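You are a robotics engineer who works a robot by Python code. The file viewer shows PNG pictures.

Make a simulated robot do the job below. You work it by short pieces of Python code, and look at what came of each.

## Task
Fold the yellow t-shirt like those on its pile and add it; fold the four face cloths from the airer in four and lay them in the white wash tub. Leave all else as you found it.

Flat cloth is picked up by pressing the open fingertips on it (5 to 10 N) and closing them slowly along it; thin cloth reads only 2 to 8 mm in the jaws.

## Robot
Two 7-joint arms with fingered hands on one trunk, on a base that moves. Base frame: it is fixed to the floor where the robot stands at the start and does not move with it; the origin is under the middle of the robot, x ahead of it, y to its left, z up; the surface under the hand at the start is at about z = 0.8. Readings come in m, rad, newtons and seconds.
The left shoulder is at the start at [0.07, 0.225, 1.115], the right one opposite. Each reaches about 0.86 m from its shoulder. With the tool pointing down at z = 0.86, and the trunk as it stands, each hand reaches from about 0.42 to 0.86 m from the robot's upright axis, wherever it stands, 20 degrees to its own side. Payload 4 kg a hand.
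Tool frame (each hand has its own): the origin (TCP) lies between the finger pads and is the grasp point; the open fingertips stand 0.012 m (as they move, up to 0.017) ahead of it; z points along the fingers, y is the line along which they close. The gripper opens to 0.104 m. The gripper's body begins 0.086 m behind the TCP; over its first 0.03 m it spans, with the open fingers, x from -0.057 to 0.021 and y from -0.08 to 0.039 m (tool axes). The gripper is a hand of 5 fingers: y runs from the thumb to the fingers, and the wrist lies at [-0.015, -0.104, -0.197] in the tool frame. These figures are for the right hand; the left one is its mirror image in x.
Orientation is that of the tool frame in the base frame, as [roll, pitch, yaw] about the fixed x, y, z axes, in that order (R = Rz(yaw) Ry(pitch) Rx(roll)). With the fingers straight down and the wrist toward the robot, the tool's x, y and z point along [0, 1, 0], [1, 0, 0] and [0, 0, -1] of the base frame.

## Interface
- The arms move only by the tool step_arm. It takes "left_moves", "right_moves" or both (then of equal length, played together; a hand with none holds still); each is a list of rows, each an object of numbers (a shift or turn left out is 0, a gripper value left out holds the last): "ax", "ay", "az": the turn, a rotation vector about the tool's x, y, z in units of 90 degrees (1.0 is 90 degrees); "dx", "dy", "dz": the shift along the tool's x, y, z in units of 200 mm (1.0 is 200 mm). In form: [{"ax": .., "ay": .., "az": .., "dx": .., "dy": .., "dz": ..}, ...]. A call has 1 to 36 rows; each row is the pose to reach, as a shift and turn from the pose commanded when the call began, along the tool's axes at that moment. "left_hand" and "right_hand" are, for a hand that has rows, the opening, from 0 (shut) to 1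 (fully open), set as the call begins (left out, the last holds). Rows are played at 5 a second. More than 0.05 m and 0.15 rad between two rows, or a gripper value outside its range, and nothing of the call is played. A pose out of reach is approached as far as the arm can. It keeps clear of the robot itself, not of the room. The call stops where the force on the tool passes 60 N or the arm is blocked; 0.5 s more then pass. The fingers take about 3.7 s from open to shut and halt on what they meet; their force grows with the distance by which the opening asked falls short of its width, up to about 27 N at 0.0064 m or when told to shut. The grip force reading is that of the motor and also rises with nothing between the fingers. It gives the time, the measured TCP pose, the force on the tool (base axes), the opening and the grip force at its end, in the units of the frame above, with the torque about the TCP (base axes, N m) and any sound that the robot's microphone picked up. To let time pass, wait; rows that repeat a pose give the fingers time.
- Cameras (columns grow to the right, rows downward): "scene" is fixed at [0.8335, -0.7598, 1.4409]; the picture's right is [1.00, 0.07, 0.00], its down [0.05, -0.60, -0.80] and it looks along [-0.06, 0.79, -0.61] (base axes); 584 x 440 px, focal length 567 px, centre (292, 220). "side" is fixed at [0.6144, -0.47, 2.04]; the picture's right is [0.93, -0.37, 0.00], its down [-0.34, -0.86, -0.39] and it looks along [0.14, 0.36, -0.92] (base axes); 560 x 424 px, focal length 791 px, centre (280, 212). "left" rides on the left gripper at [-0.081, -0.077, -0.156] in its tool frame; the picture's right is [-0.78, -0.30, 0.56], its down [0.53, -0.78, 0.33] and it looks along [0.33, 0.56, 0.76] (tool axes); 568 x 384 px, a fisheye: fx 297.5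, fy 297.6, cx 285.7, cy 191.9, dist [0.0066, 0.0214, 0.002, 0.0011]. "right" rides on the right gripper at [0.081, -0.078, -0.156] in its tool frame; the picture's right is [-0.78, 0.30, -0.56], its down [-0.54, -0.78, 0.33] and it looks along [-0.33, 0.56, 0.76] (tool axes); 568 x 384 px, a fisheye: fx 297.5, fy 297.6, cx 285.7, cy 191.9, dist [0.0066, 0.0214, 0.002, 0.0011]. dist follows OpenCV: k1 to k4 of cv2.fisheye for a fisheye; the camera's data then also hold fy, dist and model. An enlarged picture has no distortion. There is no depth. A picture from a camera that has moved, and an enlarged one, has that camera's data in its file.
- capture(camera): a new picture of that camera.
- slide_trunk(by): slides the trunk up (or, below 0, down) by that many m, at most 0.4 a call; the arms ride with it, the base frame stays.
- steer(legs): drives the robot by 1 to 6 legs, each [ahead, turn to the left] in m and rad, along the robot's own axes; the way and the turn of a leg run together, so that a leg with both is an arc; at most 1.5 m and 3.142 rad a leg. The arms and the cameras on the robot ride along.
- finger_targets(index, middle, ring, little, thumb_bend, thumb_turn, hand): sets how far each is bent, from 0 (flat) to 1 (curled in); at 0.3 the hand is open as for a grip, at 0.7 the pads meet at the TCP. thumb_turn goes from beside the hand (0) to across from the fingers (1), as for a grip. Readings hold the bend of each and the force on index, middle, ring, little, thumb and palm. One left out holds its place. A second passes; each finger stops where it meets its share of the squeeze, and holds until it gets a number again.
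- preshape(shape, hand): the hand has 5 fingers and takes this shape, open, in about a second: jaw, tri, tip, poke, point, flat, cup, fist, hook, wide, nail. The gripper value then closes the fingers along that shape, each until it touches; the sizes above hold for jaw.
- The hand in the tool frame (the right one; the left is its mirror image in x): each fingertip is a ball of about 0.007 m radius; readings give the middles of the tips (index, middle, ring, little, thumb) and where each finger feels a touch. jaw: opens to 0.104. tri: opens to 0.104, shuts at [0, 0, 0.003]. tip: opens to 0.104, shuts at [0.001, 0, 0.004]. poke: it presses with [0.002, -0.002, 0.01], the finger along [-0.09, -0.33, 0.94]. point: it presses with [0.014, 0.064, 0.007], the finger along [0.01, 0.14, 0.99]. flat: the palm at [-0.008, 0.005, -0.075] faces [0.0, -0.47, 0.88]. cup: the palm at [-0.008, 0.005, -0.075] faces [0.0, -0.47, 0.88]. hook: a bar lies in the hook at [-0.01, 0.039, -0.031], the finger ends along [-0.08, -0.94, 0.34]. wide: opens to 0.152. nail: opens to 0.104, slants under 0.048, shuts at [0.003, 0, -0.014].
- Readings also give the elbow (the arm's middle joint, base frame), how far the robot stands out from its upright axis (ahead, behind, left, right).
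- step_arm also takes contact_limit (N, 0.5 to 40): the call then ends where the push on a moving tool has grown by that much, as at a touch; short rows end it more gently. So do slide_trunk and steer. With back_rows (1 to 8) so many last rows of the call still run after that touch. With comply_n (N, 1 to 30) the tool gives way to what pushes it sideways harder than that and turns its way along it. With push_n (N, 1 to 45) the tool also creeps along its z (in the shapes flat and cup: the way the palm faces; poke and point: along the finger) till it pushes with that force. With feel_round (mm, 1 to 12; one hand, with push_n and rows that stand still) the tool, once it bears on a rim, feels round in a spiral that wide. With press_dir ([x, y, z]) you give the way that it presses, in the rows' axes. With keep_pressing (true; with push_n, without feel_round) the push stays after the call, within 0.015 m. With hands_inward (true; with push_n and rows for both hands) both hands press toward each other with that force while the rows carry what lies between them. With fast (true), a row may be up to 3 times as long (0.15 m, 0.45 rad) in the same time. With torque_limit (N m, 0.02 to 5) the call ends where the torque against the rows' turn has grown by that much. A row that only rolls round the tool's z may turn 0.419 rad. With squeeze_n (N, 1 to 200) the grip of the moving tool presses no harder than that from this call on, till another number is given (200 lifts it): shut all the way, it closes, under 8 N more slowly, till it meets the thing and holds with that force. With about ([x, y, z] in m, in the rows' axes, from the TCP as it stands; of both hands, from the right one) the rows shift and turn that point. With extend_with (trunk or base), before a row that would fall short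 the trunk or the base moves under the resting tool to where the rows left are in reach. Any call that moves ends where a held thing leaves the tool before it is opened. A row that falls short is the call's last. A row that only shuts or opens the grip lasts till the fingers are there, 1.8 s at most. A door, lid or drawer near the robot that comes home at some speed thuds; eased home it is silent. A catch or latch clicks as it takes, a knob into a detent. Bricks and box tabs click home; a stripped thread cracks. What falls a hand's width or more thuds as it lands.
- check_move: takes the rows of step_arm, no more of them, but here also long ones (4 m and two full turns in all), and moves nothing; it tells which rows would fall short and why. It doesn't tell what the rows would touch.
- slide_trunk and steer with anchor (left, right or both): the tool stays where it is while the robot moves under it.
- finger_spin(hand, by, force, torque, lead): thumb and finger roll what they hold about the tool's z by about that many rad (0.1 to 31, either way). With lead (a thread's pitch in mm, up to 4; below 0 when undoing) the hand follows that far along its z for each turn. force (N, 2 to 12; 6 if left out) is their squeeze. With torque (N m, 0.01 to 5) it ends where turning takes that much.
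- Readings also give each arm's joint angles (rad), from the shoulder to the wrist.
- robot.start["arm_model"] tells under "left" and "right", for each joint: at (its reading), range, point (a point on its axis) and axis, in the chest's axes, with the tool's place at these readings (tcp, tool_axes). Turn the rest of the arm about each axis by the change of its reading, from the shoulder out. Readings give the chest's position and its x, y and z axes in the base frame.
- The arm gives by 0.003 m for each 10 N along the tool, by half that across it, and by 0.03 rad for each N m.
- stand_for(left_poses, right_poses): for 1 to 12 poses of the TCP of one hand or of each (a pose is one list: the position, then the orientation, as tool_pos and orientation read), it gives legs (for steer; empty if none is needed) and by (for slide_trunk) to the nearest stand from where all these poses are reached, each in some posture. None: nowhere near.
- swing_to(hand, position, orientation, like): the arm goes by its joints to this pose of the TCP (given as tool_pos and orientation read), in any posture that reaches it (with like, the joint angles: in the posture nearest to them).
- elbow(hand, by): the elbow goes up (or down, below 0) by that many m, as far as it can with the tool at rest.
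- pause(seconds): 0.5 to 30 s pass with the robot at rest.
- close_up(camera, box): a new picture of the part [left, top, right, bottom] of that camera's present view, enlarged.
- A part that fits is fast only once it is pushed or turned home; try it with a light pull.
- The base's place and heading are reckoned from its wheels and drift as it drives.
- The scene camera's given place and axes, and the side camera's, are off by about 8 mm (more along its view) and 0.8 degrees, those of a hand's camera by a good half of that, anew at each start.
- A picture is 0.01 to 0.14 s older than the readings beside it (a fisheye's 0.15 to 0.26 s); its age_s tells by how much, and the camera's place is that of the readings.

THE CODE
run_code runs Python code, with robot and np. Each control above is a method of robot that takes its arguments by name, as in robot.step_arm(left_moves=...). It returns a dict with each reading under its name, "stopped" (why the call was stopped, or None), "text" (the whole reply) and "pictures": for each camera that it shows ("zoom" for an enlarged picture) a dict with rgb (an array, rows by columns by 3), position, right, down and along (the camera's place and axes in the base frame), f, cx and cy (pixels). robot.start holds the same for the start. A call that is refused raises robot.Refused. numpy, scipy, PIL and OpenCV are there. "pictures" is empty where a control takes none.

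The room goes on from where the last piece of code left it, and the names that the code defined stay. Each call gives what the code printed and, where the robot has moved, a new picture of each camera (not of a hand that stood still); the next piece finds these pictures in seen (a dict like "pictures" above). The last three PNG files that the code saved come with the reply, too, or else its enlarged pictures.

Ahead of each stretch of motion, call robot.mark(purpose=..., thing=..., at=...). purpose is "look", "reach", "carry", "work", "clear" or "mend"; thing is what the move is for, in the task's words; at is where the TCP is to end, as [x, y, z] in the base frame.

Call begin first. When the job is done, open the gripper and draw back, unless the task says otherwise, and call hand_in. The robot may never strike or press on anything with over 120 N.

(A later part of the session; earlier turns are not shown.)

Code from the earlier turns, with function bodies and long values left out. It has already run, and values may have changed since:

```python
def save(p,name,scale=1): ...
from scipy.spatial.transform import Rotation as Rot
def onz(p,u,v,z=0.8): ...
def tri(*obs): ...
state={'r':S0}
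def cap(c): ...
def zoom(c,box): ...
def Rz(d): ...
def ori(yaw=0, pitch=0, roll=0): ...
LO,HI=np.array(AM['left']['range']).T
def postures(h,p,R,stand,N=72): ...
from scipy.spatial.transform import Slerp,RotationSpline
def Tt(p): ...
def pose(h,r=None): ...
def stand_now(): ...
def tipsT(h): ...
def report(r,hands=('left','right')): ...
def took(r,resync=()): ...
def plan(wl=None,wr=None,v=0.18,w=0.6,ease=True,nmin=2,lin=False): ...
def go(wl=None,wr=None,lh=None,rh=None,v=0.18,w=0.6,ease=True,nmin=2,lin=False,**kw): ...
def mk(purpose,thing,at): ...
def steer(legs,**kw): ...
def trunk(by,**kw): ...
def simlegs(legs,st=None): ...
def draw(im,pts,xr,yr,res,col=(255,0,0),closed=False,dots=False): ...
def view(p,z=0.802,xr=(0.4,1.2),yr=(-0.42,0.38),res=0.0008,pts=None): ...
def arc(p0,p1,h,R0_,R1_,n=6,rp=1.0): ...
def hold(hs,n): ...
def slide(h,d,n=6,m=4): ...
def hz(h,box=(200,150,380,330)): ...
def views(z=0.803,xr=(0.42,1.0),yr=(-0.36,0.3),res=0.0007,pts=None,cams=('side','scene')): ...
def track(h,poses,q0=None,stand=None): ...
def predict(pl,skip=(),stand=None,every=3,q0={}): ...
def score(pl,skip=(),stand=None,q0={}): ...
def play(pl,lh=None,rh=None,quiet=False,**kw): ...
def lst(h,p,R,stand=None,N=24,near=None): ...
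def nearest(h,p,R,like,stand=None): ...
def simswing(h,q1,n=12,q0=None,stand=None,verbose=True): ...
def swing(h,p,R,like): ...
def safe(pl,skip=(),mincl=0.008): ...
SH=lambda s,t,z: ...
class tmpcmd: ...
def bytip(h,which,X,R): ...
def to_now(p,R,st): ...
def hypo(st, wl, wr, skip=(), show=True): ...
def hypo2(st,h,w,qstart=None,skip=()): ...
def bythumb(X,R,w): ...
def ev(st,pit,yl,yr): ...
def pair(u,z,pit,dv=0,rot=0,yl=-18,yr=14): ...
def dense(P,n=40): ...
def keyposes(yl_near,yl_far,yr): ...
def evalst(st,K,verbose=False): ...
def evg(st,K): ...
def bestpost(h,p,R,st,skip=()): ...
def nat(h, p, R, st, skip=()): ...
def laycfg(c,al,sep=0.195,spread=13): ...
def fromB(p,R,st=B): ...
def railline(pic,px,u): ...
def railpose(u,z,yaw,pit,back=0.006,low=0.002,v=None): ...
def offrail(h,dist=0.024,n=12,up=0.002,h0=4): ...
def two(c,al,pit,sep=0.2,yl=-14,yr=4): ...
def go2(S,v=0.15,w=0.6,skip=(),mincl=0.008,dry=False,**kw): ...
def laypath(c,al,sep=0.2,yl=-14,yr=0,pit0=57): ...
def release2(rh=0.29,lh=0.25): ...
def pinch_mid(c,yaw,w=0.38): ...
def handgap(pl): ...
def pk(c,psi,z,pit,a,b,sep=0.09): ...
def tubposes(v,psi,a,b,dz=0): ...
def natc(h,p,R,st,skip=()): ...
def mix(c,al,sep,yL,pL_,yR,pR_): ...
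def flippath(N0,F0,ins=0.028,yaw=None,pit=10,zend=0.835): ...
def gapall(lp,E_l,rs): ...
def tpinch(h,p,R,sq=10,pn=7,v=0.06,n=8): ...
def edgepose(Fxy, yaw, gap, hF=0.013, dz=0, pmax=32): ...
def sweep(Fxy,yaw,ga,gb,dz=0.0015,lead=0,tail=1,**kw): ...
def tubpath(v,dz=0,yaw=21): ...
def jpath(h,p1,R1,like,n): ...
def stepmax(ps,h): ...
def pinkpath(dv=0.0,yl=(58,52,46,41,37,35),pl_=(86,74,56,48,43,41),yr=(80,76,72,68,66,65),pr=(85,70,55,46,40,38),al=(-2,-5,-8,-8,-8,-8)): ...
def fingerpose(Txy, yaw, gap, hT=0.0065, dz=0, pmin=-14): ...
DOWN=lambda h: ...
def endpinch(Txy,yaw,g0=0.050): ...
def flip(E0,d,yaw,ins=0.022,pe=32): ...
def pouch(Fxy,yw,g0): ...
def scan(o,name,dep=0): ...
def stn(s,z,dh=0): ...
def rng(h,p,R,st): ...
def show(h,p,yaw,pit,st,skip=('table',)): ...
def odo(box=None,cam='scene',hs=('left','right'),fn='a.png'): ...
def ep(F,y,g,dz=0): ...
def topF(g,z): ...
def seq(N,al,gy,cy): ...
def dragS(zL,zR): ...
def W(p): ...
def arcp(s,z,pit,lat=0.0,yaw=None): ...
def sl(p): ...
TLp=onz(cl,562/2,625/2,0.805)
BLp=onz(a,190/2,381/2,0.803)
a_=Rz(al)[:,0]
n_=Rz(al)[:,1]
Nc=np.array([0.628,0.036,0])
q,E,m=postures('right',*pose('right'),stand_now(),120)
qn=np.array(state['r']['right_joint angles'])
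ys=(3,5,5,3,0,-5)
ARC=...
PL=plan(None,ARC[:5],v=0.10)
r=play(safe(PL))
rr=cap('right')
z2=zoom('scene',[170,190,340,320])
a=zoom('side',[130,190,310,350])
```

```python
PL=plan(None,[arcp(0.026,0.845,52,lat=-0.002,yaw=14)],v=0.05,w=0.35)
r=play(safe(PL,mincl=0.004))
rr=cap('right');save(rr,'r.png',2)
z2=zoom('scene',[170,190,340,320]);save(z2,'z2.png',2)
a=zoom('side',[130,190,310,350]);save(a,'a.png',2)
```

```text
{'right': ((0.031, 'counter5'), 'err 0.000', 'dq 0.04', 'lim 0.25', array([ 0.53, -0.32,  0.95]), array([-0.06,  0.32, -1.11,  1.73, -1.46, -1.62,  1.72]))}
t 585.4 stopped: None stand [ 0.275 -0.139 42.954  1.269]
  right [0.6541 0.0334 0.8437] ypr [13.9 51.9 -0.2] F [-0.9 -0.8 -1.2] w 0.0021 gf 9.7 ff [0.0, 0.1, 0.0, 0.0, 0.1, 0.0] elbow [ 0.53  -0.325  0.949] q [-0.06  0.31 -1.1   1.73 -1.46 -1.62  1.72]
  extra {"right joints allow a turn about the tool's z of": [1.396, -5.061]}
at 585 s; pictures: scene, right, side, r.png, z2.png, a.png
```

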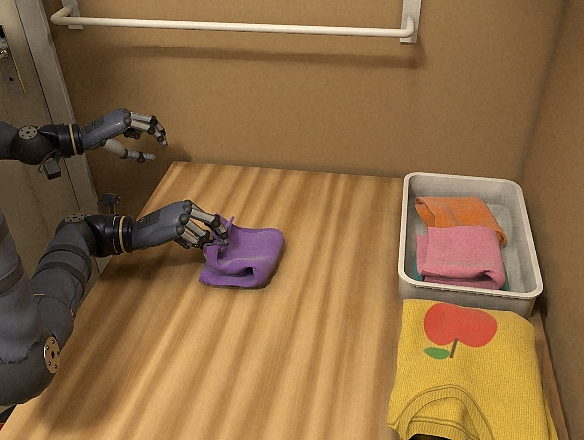

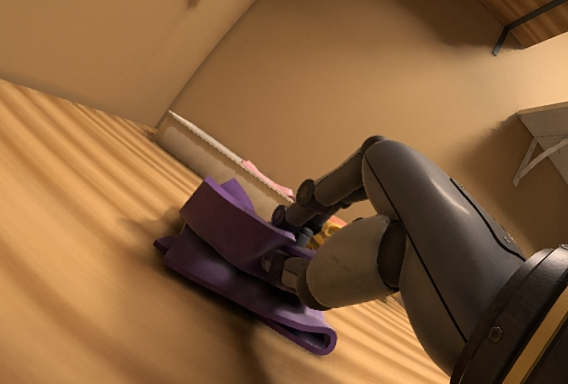

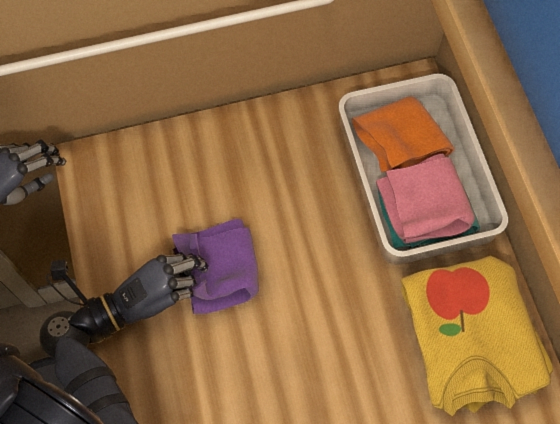

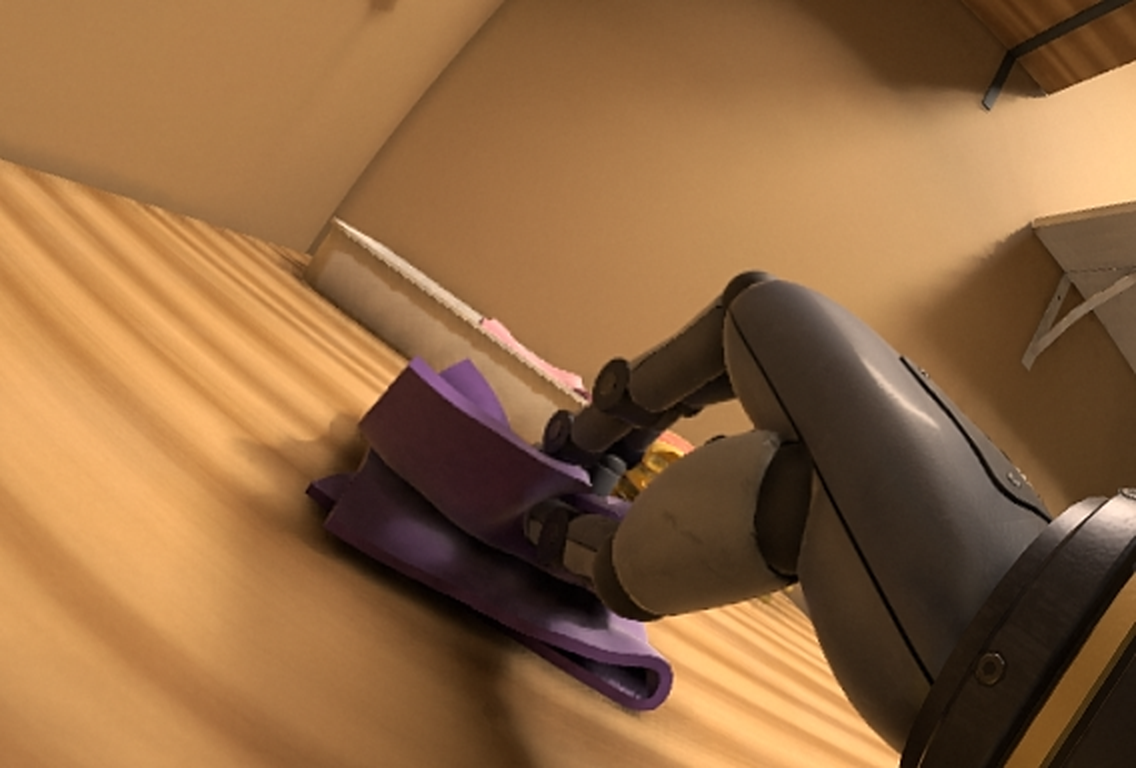

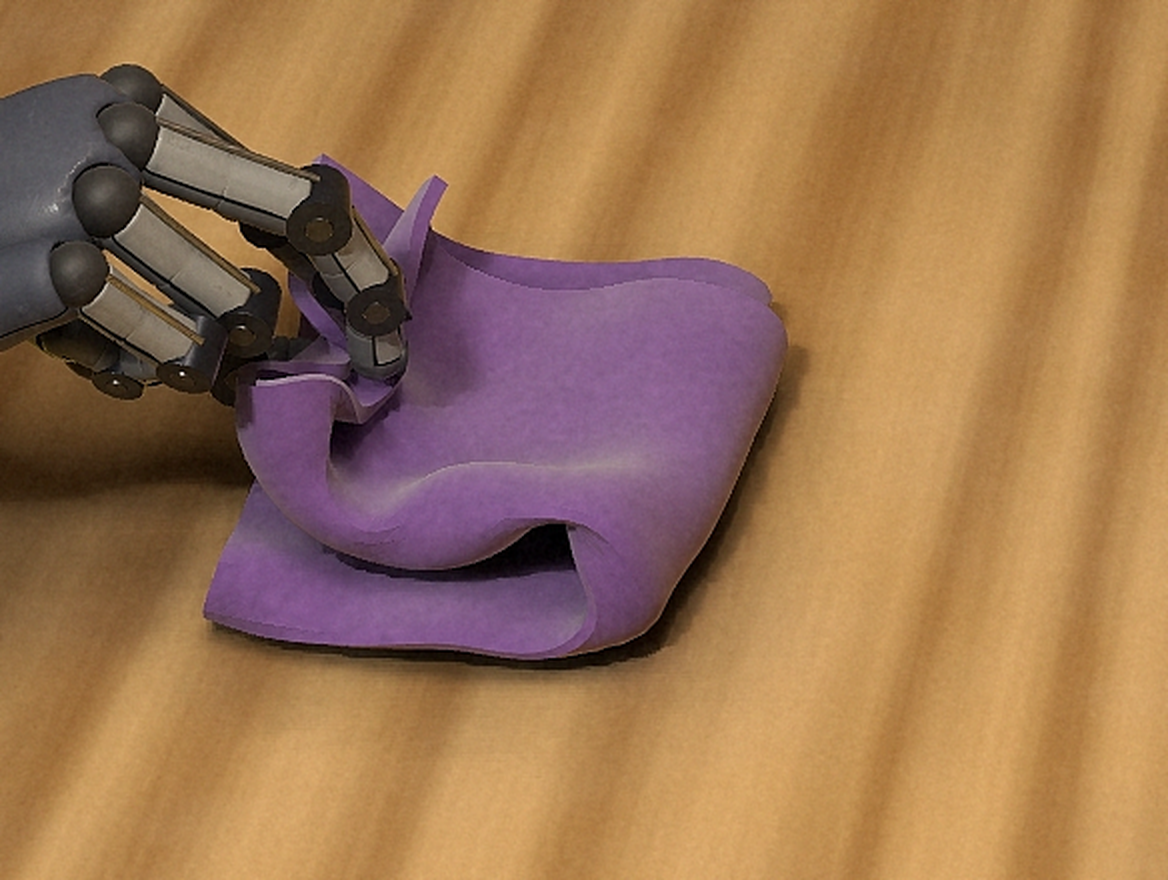

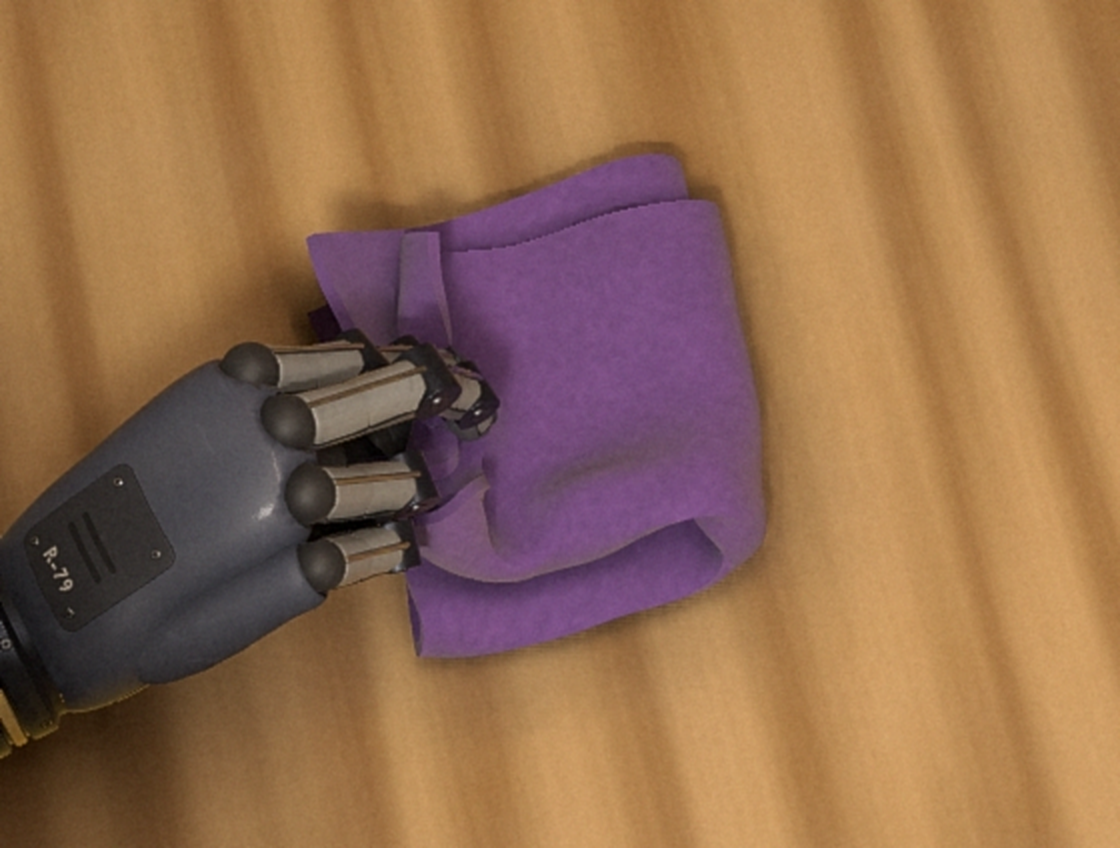

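```python
p,R=pose('right');bk=-Rz(10)[:,0]
pe=p+bk*0.045+[0,0,0.026]
WPs=[(p+bk*0.024+[0,0,0.009],ori(15,48)),(pe,ori(17,38))]
print(gapall(pose('left'),Tt(state['r']['left_elbow']),WPs))
mk('clear','purple face cloth',pe)
r=play({'right':slide('right',R[:,1]*0.005,4,0)},rh=0.27,quiet=True)
PL=plan(None,WPs,v=0.06,w=0.4)
r=play(safe(PL,mincl=0.004))
rr=cap('right');save(rr,'r.png',2)
z2=zoom('scene',[160,190,330,320]);save(z2,'z2.png',2)
a=zoom('side',[130,190,310,350]);save(a,'a.png',2)
```

```text
[np.float64(0.041), np.float64(0.031)]
{'right': ((0.028, 'counter5'), 'err 0.000', 'dq 0.09', 'lim 0.39', array([ 0.51, -0.34,  0.95]), array([-0.14,  0.32, -1.1 ,  2.01, -1.29, -1.61,  1.48]))}
t 588.3 stopped: None stand [ 0.275 -0.139 42.954  1.268]
  right [0.6102 0.0258 0.87  ] ypr [17.  37.8 -0.4] F [ 0.5  0.6 -2. ] w 0.0285 gf 0.1 ff [0.0, 0.0, 0.0, 0.1, 0.1, 0.0] elbow [ 0.515 -0.343  0.952] q [-0.13  0.32 -1.11  2.02 -1.29 -1.61  1.47]
  extra {"right joints allow a turn about the tool's z of": [1.047, -5.585]}
at 588 s; pictures: scene, right, side, r.png, z2.png, a.png
```

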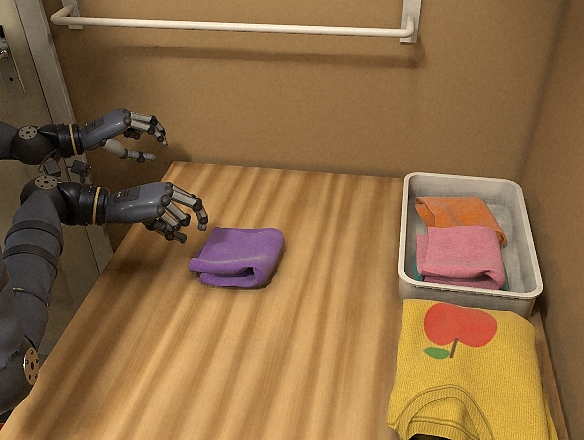

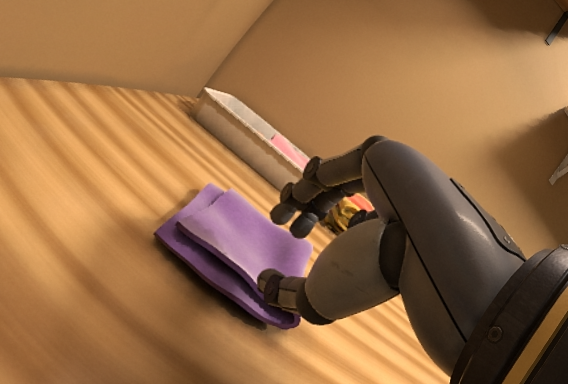

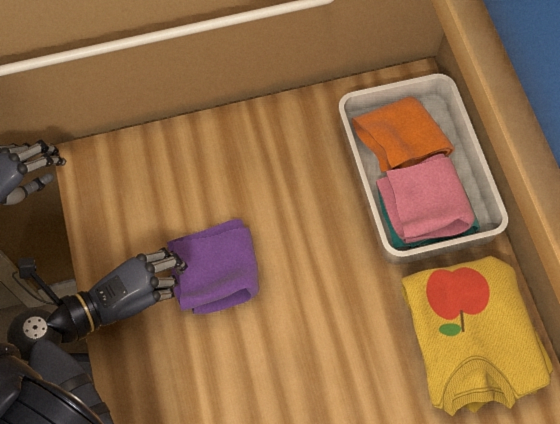

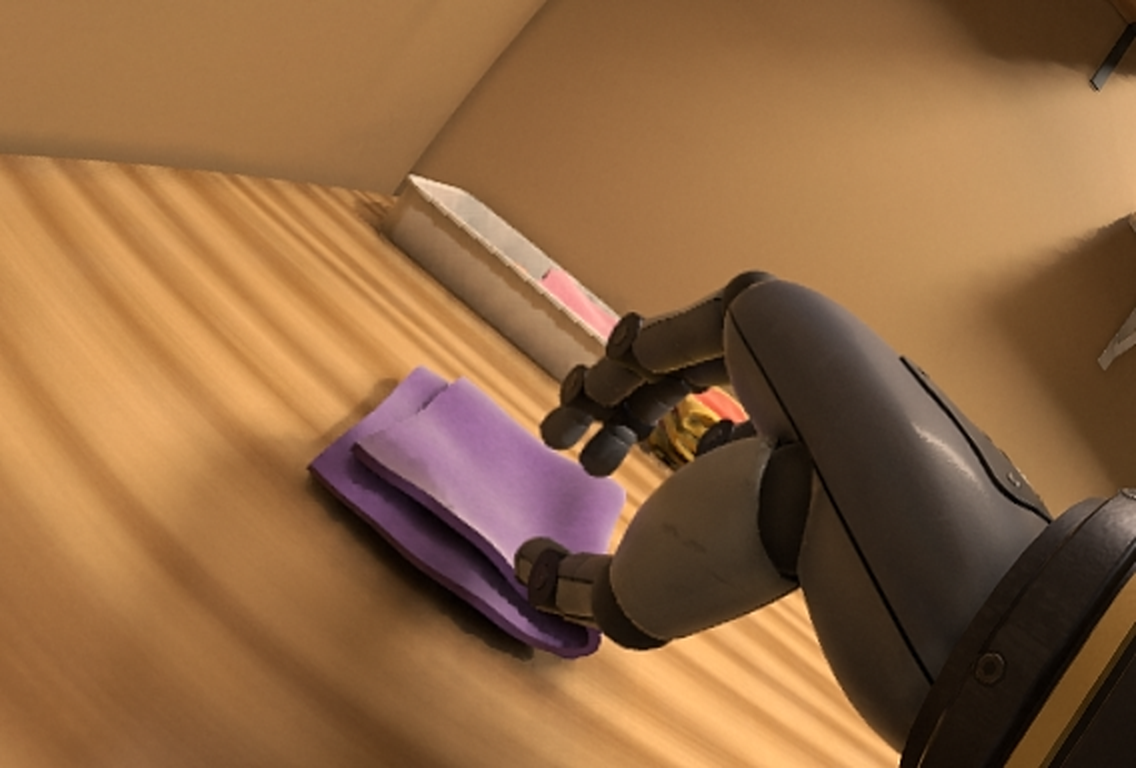

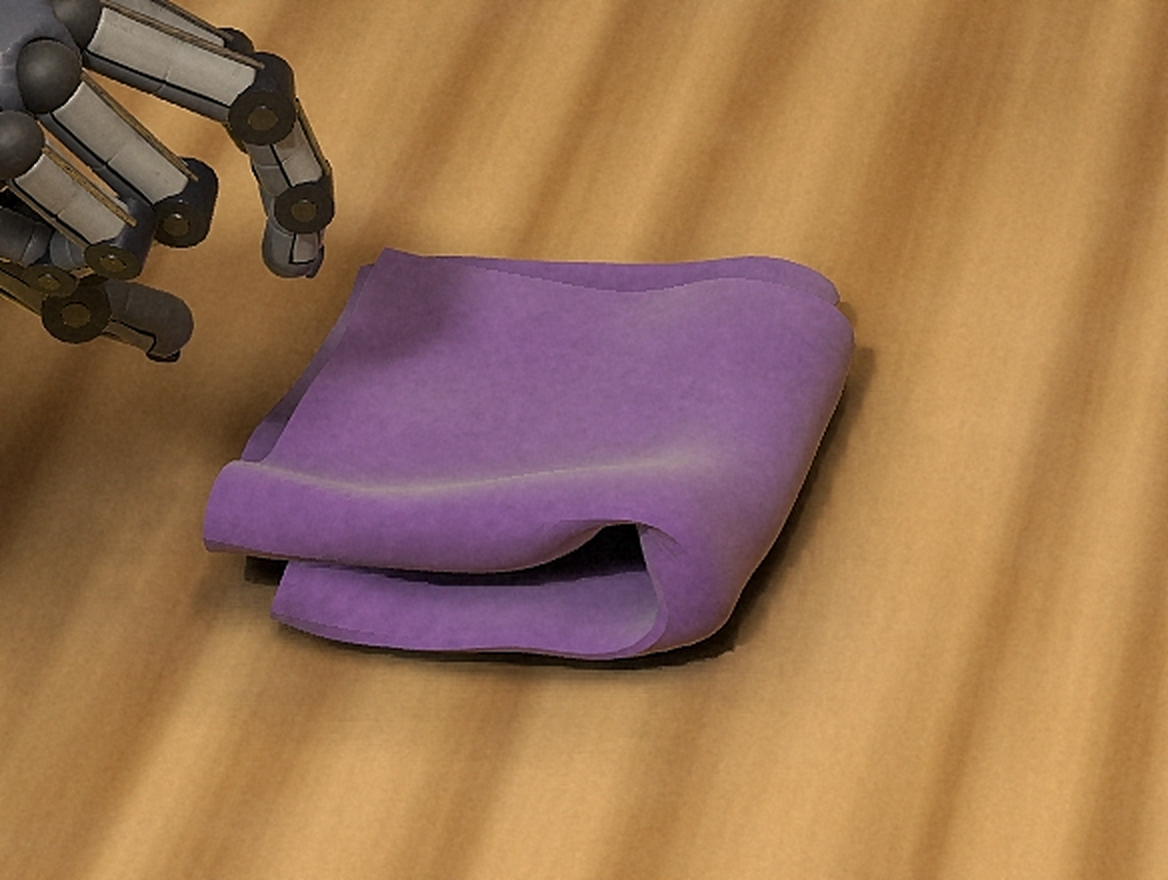

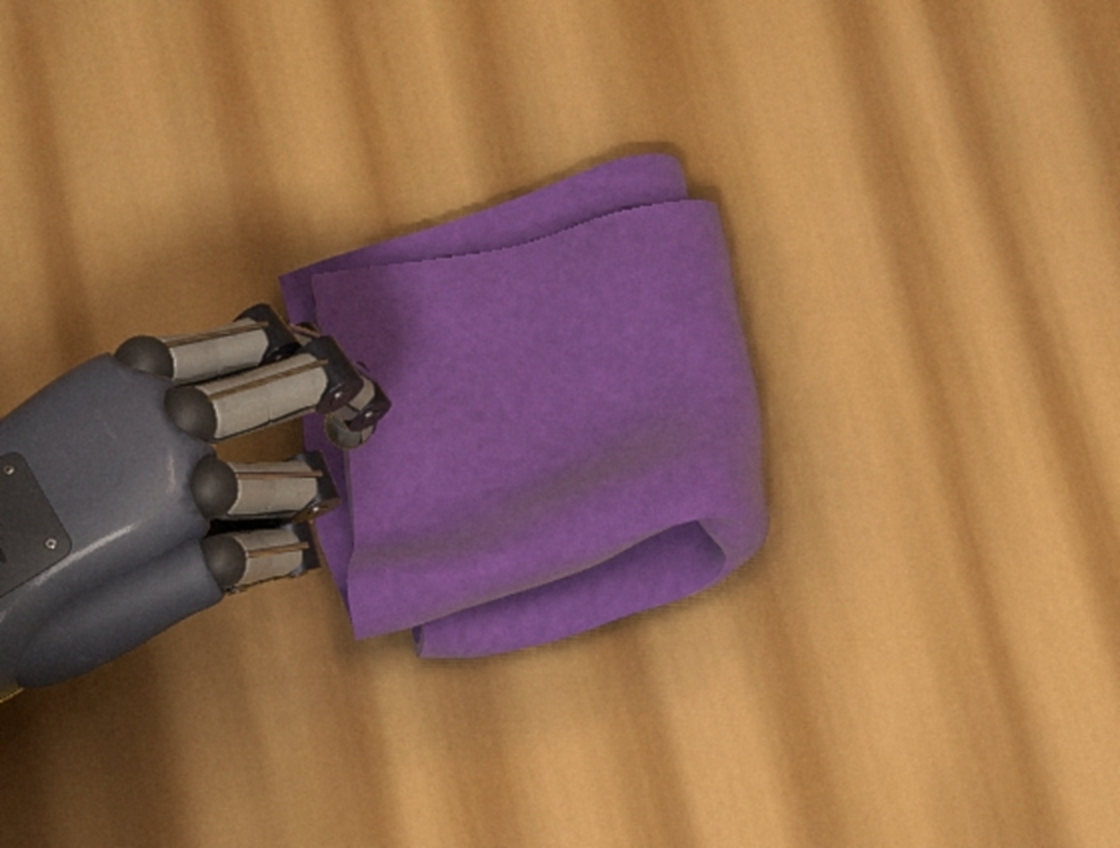

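```python
for nm,obs in [('c4',[(z2,385/2,249/2),(a,313/2,275/2),(rr,355/2,445/2)]),('c3',[(z2,361/2,268/2),(a,279/2,277/2),(rr,307/2,468/2)]),('fold top',[(z2,205/2,545/2),(a,355/2,640/2)])]:
    X,e=tri(*obs);print(nm,sl(X),e)
for px in [(380,535),(450,590),(520,640)]: print('edge3',sl(onz(rr,px[0]/2,px[1]/2,0.812)),sl(onz(rr,px[0]/2,px[1]/2,0.817)))
print('BL',sl(BLp),'TL',sl(TLp))
yg=8;Fg=(Nc+a_*0.060+n_*0.026)[:2];g0=0.094
print('thumb start',sl(np.r_[Fg-Rz(yg)[:2,0]*g0,0.8]))
hov=edgepose(Fg,yg,g0,dz=0.028)
PL1=plan(None,[(np.array([0.622,0.040,0.878]),ori(13,24)),hov],v=0.08,w=0.5)
full={'right':PL1['right']+[edgepose(Fg,yg,g0,dz=0.005)]+[edgepose(Fg,yg,g) for g in np.linspace(g0,0.02,8)]}
predict(full,skip=('table',),every=2)
print(gapall(pose('left'),Tt(state['r']['left_elbow']),full['right'][::3]))
o=track('right',full['right']);qg=o[-1][0]
carry=[(np.array([0.72,0.075,0.93]),ori(14,27)),(np.array([0.805,0.11,0.99]),ori(17,26)),(np.array([0.90,0.15,1.02]),ori(18,27)),(np.array([1.005,0.195,1.02]),ori(16,29)),(np.array([1.062,0.203,0.99]),ori(14,33)),(np.array([1.082,0.205,0.938]),ori(13,35)),(np.array([1.056,0.203,0.882]),ori(13,28)),(np.array([1.04,0.203,0.865]),ori(13,26))]
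ks=[full['right'][-1]]+carry;seqp=[]
for (p0,Ra),(p1,Rb) in zip(ks[:-1],ks[1:]):
    sp=Slerp([0,1],Rot.from_matrix([Ra,Rb]))
    for t in (0.33,0.67,1): seqp.append((p0+(p1-p0)*t,sp(t).as_matrix()))
predict({'right':seqp},skip=('table','tub'),q0={'right':qg},every=3)
```

```text
c4 (np.float64(-0.0044), np.float64(0.0583), np.float64(0.825)) [0.0002, 0.0002, 0.0001]
c3 (np.float64(-0.0151), np.float64(0.0663), np.float64(0.81)) [0.0004, 0.0004, 0.0002]
fold top (np.float64(-0.0168), np.float64(-0.0576), np.float64(0.822)) [0.0004, 0.0004]
edge3 (np.float64(-0.0187), np.float64(0.0305), np.float64(0.812)) (np.float64(-0.0251), np.float64(0.0303), np.float64(0.817))
edge3 (np.float64(-0.0181), np.float64(-0.0007), np.float64(0.812)) (np.float64(-0.0245), np.float64(0.0003), np.float64(0.817))
edge3 (np.float64(-0.017), np.float64(-0.032), np.float64(0.812)) (np.float64(-0.0235), np.float64(-0.0298), np.float64(0.817))
BL (np.float64(0.008), np.float64(0.0655), np.float64(0.803)) TL (np.float64(-0.0059), np.float64(0.057), np.float64(0.805))
thumb start (np.float64(-0.0331), np.float64(0.0129), np.float64(0.8))
right 1 [0.614 0.031 0.876] elbow [ 0.51 -0.33  0.95] q [-0.12  0.29 -1.05  2.07 -1.18 -1.63  1.39] err 0.0 0.0 (0.035, 'counter5')
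right 3 [0.626 0.044 0.876] elbow [ 0.5  -0.3   0.94] q [-0.08  0.2  -0.92  2.11 -0.95 -1.69  1.25] err 0.0 0.0 (0.058, 'counter5')
right 5 [0.639 0.054 0.85 ] elbow [ 0.5  -0.28  0.94] q [-0.04  0.15 -0.79  2.05 -0.74 -1.7   1.22] err 0.0 0.0 (0.077, 'counter5')
right 7 [0.641 0.055 0.822] elbow [ 0.5  -0.28  0.94] q [-0.05  0.15 -0.77  1.97 -0.71 -1.64  1.27] err 0.0 0.0 (0.075, 'counter5')
right 9 [0.647 0.056 0.817] elbow [ 0.5  -0.28  0.94] q [-0.05  0.16 -0.77  1.95 -0.73 -1.61  1.29] err 0.0 0.0 (0.073, 'counter5')
right 11 [0.657 0.058 0.817] elbow [ 0.51 -0.29  0.94] q [-0.04  0.17 -0.78  1.92 -0.77 -1.59  1.32] err 0.0 0.0 (0.07, 'counter5')
right 13 [0.667 0.059 0.816] elbow [ 0.51 -0.29  0.94] q [-0.04  0.19 -0.83  1.87 -0.9  -1.56  1.4 ] err 0.0 0.0 (0.066, 'counter5')
right 15 [0.677 0.06  0.818] elbow [ 0.52 -0.29  0.94] q [-0.03  0.2  -0.9   1.77 -1.1  -1.54  1.53] err 0.0 0.0 (0.063, 'counter5')
[np.float64(0.035), np.float64(0.09), np.float64(0.101), np.float64(0.098), np.float64(0.098), np.float64(0.074)]
right 2 [0.72  0.075 0.93 ] elbow [ 0.56 -0.27  0.95] q [ 0.09  0.24 -0.76  2.11 -0.82 -1.6   1.11] err 0.0 0.0 (0.07, 'counter5')
right 5 [0.805 0.11  0.99 ] elbow [ 0.62 -0.23  0.97] q [ 0.33  0.25 -0.58  2.05 -0.54 -1.56  0.91] err 0.0 0.0 (0.098, 'rail16')
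right 8 [0.9  0.15 1.02] elbow [ 0.66 -0.19  1.  ] q [ 0.55  0.26 -0.48  1.77 -0.38 -1.41  0.85] err 0.0 0.0 (0.06, 'rail16')
right 11 [1.005 0.195 1.02 ] elbow [ 0.7  -0.14  1.05] q [ 0.78  0.22 -0.46  1.29 -0.37 -1.14  0.9 ] err 0.0 0.0 (0.011, 'rail16')
right 14 [1.062 0.203 0.99 ] elbow [ 0.71 -0.12  1.07] q [ 0.87  0.19 -0.48  0.96 -0.5  -0.91  1.07] err 0.0 0.0 (0.014, 'rail16')
right 17 [1.082 0.205 0.938] elbow [ 0.7  -0.1   1.08] q [ 0.92  0.14 -0.52  0.65 -0.71 -0.73  1.34] err 0.0 0.0 (0.065, 'rail16')
right 20 [1.056 0.203 0.882] elbow [ 0.69 -0.09  1.08] q [ 0.89  0.1  -0.5   0.58 -0.64 -0.72  1.31] err 0.0 0.0 (0.069, 'wall16')
right 23 [1.04  0.203 0.865] elbow [ 0.68 -0.09  1.07] q [ 0.86  0.09 -0.5   0.61 -0.62 -0.74  1.29] err 0.0 0.0 (0.068, 'wall16')
at 588 s; pictures: none, as the robot has not moved
```

```python
yg=8;Fg=(Nc+a_*0.062+n_*0.027)[:2];g0=0.094
mk('reach','purple face cloth',edgepose(Fg,yg,0.02)[0])
PL1=plan(None,[(np.array([0.622,0.040,0.878]),ori(13,24)),edgepose(Fg,yg,g0,dz=0.032),edgepose(Fg,yg,g0,dz=0.005)],v=0.07,w=0.42)
print(len(PL1['right']))
r=play(safe(PL1,skip=('table',),mincl=0.005),rh=(g0-0.0155)/0.104,quiet=True)
r=play(hold(['right'],5),push_n=6)
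print(edgepose(Fg,yg,g0)[0],[sl(t) for t in tipsT('right')])
z2=zoom('scene',[160,190,310,310]);save(z2,'z2.png',2)
rr=cap('right');save(rr,'r.png',2)
```

```text
10
{'right': ((0.028, 'counter5'), 'err 0.000', 'dq 0.10', 'lim 0.31', array([ 0.5 , -0.28,  0.94]), array([-0.05,  0.15, -0.76,  1.97, -0.71, -1.63,  1.27]))}
t 591.9 stopped: None stand [ 0.275 -0.139 42.954  1.268]
  right [0.6443 0.0573 0.8188] ypr [ 7.9  9.1 -0.1] F [-0.6 -1.5  4.8] w 0.079 gf 0.0 ff [0.0, 0.0, 0.1, 0.0, 3.0, 0.0] elbow [ 0.501 -0.28   0.939] q [-0.05  0.14 -0.76  1.96 -0.72 -1.62  1.27]
  extra {'left_mean force': [-0.68, 1.3, 1.67], 'right_mean force': [-0.71, -1.02, 3.22], 'right_touch': [None, None, None, None, [0.0036, -0.0519, 0.0106]], "right joints allow a turn about the tool's z of": [0.524, -5.585]}
[0.64332707 0.05644055 0.81659614] [(np.float64(0.0606), np.float64(0.0367), np.float64(0.822)), (np.float64(0.0634), np.float64(0.0186), np.float64(0.822)), (np.float64(0.0043), np.float64(-0.006), np.float64(0.873)), (np.float64(0.0031), np.float64(-0.0166), np.float64(0.878)), (np.float64(-0.0305), np.float64(0.0153), np.float64(0.808))]
at 592 s; pictures: scene, right, side, z2.png, r.png
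```

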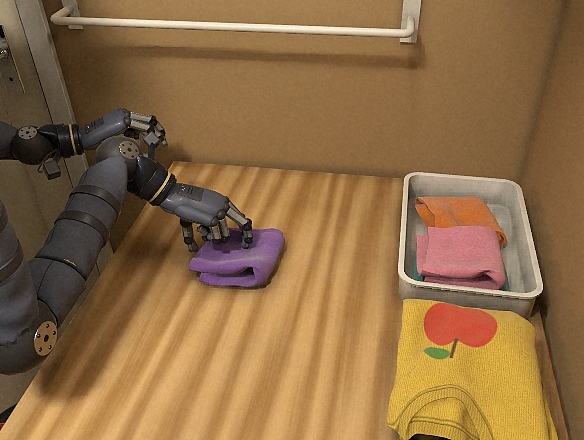

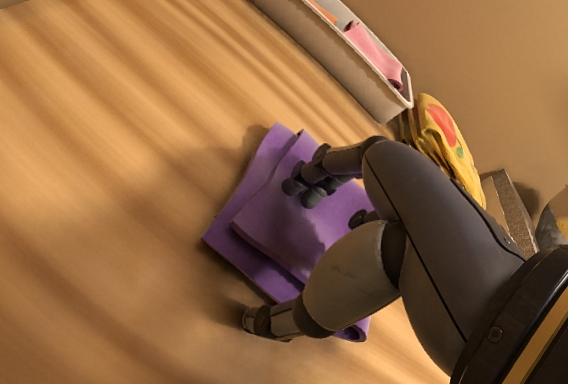

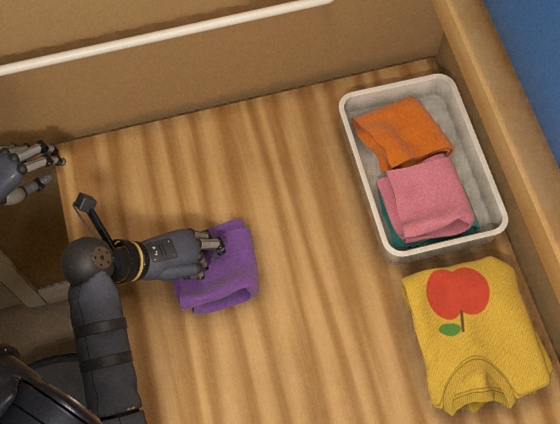

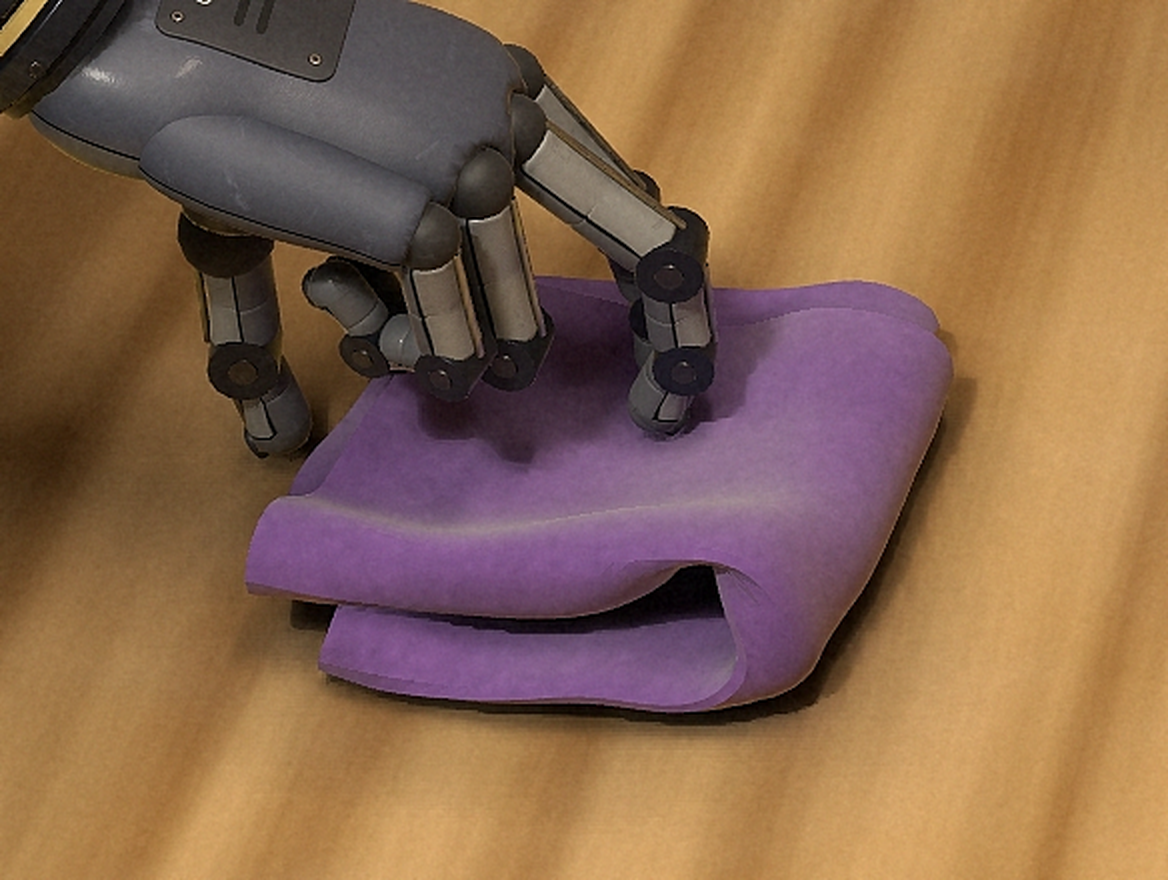

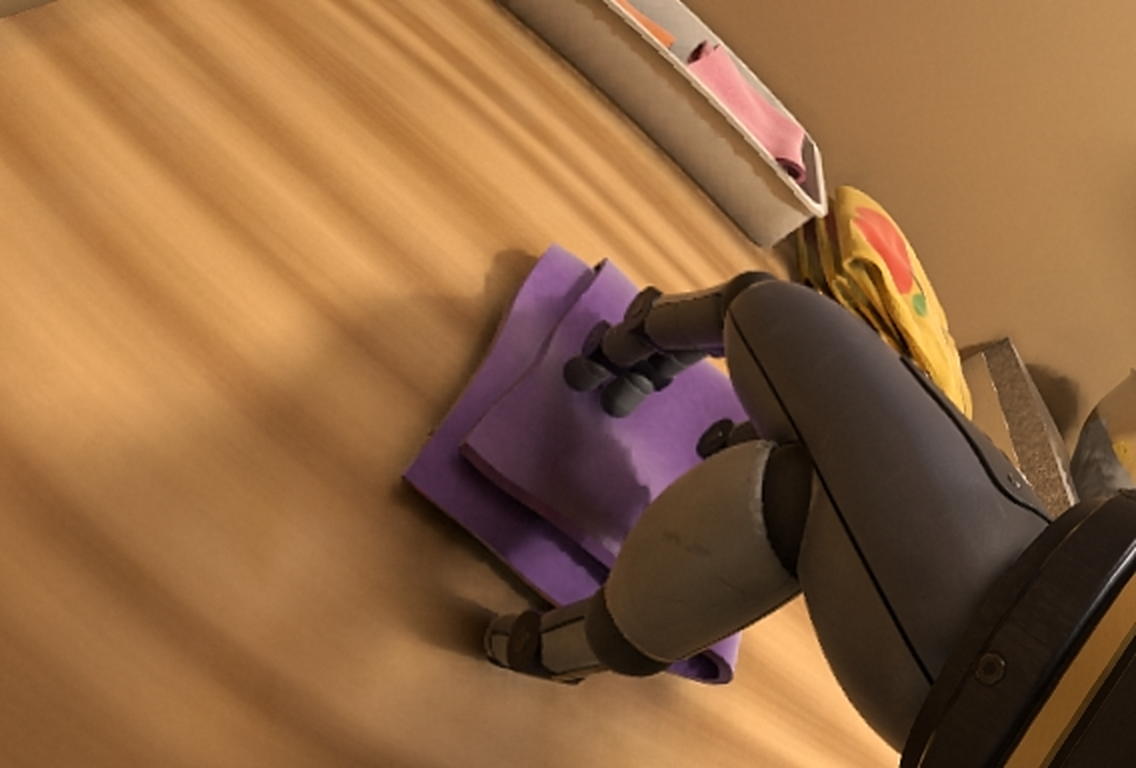

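```python
r=pouch(Fg,yg,g0)
p,R=pose('right')
mk('carry','purple face cloth',[1.045,0.205,0.866])
r=go(None,[(p+a_*0.012+[0,0,0.042],ori(yg,29))],v=0.06,nmin=3)
z2=zoom('scene',[170,180,310,300]);save(z2,'z2.png',2)
rr=cap('right');save(rr,'r.png',2)
zl=zoom('left',[450,20,568,180]);save(zl,'zl.png',2)
```

```text
t 595.8 stopped: None stand [ 0.275 -0.139 42.957  1.268]
  right [0.6748 0.0613 0.8235] ypr [ 8.1 32.  -0.2] F [-2.8 -0.9  3.8] w 0.003 gf 10.1 ff [0.0, 0.0, 0.0, 0.1, 2.3, 0.0] elbow [ 0.51  -0.29   0.941] q [-0.04  0.19 -0.89  1.79 -1.12 -1.54  1.5 ]
  extra {'left_mean force': [-1.67, 1.35, 1.25], 'right_mean force': [-2.26, -0.19, 4.06], 'right_touch': [None, None, None, None, [0.0023, -0.0242, 0.012]], "right joints allow a turn about the tool's z of": [0.698, -5.76]}
t 597.3 stopped: None stand [ 0.275 -0.138 42.954  1.268]
  right [0.6881 0.0605 0.8657] ypr [ 8.1 29.2 -0.5] F [-0.8 -0.5 -1.3] w 0.0 gf 10.0 ff [0.1, 0.0, 0.0, 0.1, 0.0, 0.1] elbow [ 0.517 -0.287  0.941] q [-0.02  0.19 -0.83  1.94 -1.03 -1.57  1.33]
  extra {"right joints allow a turn about the tool's z of": [0.698, -5.934]}
at 597 s; pictures: scene, right, side, z2.png, r.png, zl.png
```

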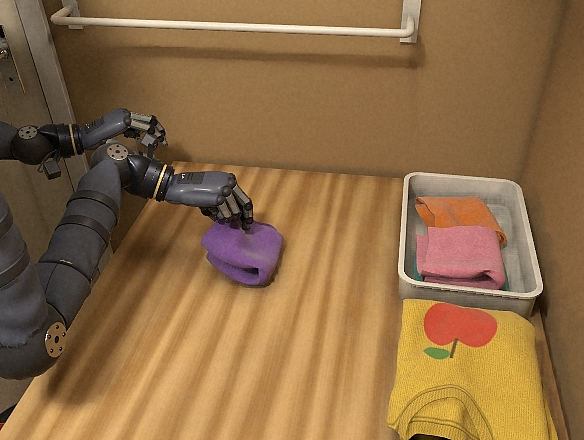

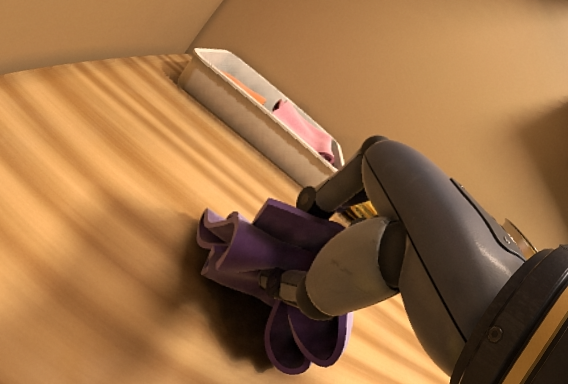

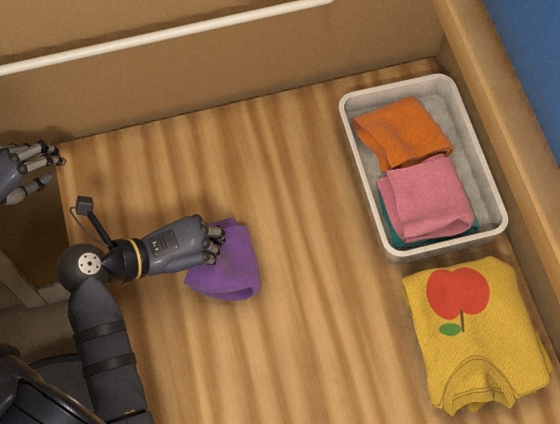

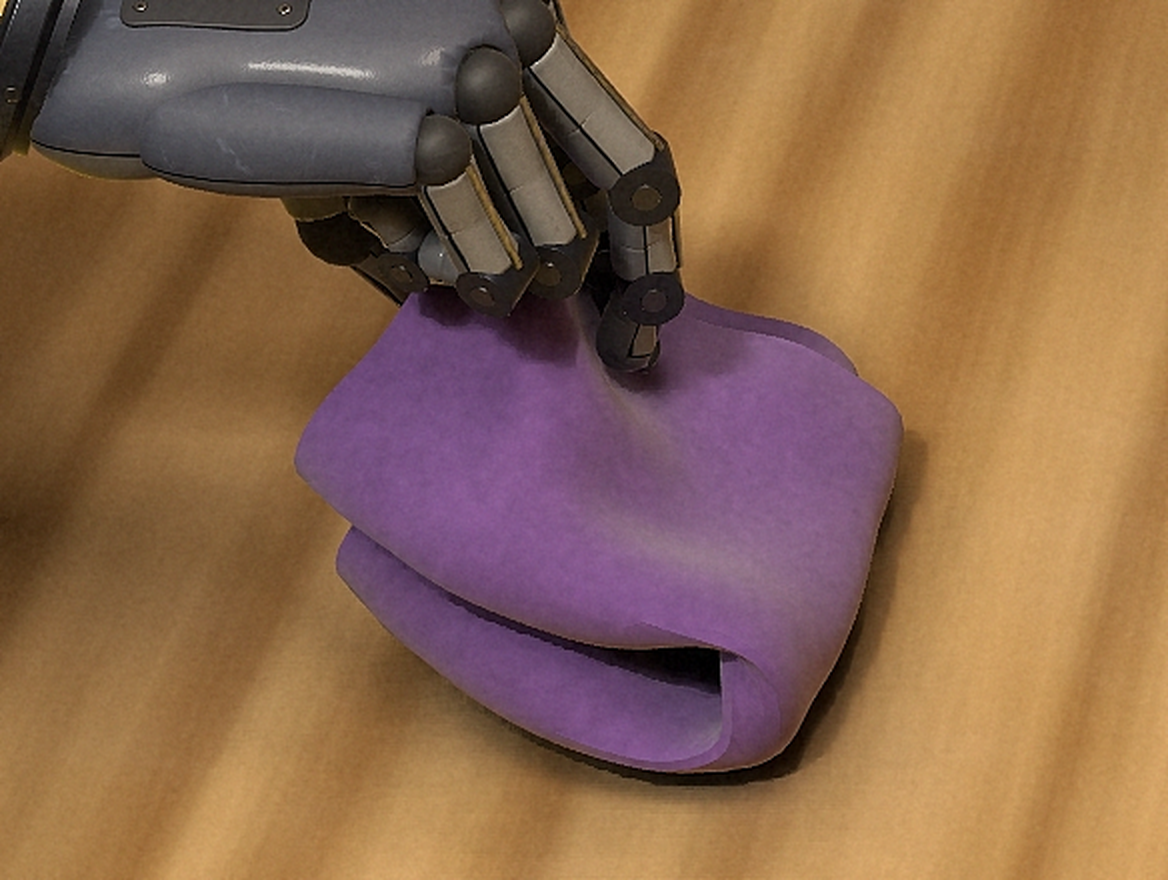

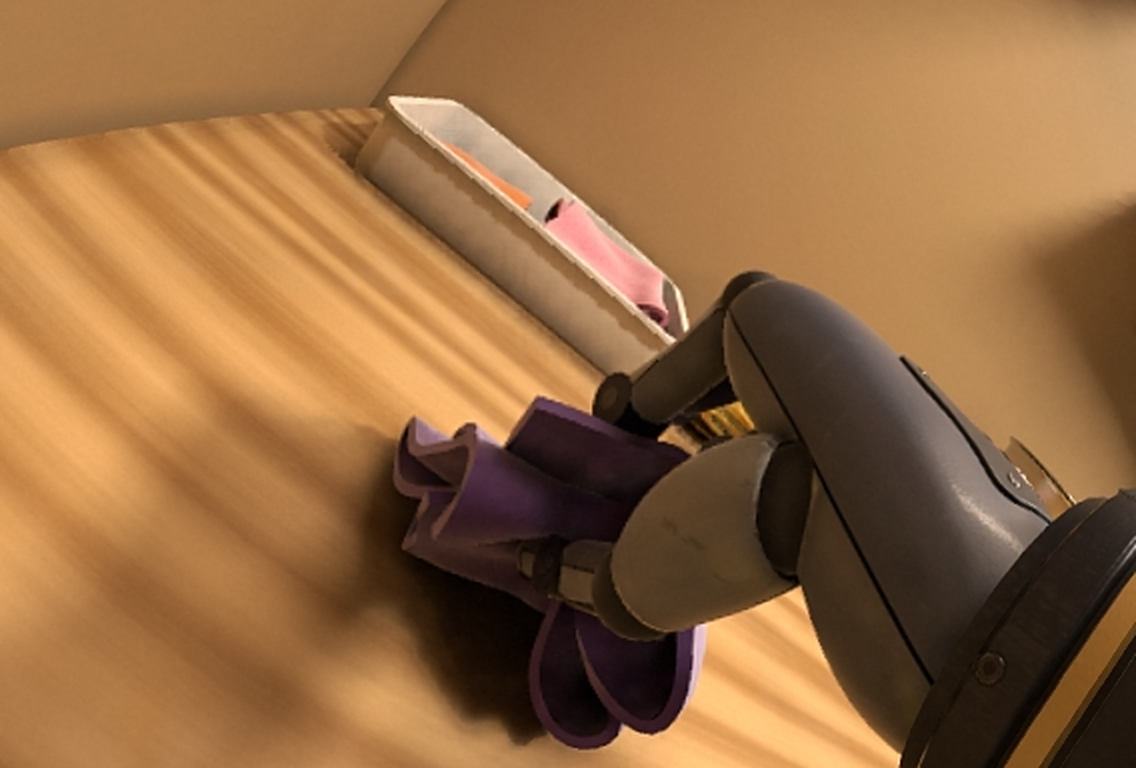

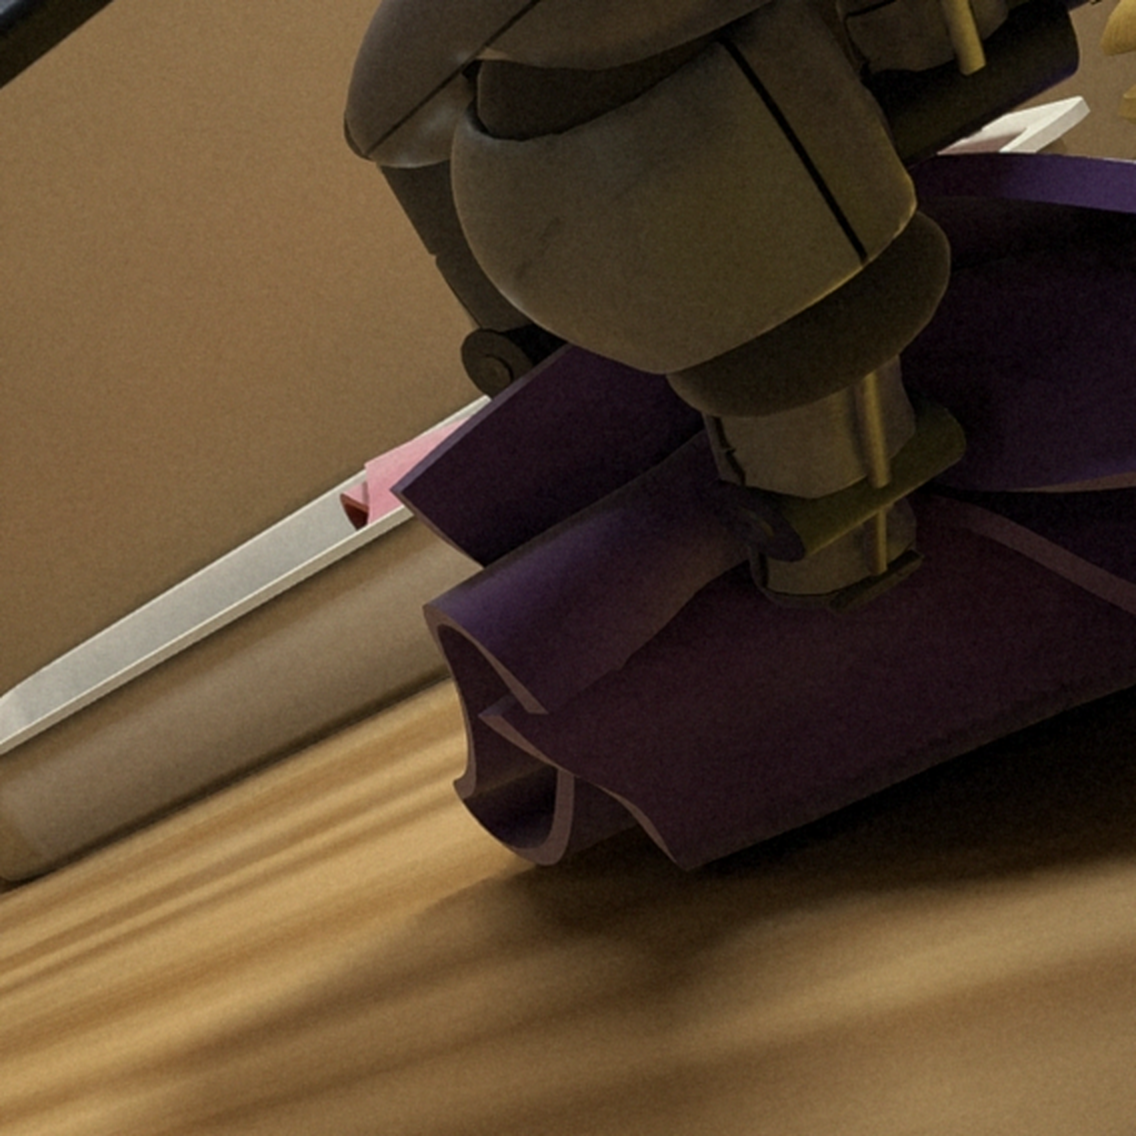

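```python
PL=plan(None,[(np.array([0.715,0.068,0.915]),ori(11,29)),(np.array([0.775,0.09,0.965]),ori(15,28))],v=0.10)
r=play(safe(PL))
z2=zoom('scene',[220,110,380,270]);save(z2,'z2.png',2)
rr=cap('right');save(rr,'r.png',2)
zl=zoom('left',[430,0,568,140]);save(zl,'zl.png',2)
```

```text
{'right': ((0.064, 'counter5'), 'err 0.000', 'dq 0.07', 'lim 0.41', array([ 0.59, -0.25,  0.96]), array([ 0.2 ,  0.25, -0.64,  2.09, -0.69, -1.55,  0.99]))}
t 599.3 stopped: None stand [ 0.276 -0.138 42.954  1.268]
  right [0.7751 0.0911 0.9648] ypr [14.9 28.1 -0.5] F [-0.5 -1.  -3.2] w 0.0 gf 10.2 ff [0.0, 0.2, 0.0, 0.0, 0.1, 0.1] elbow [ 0.587 -0.251  0.956] q [ 0.21  0.25 -0.65  2.09 -0.69 -1.56  0.99]
  extra {"right joints allow a turn about the tool's z of": [0.873, -5.411]}
at 600 s; pictures: scene, right, side, z2.png, r.png, zl.png
```

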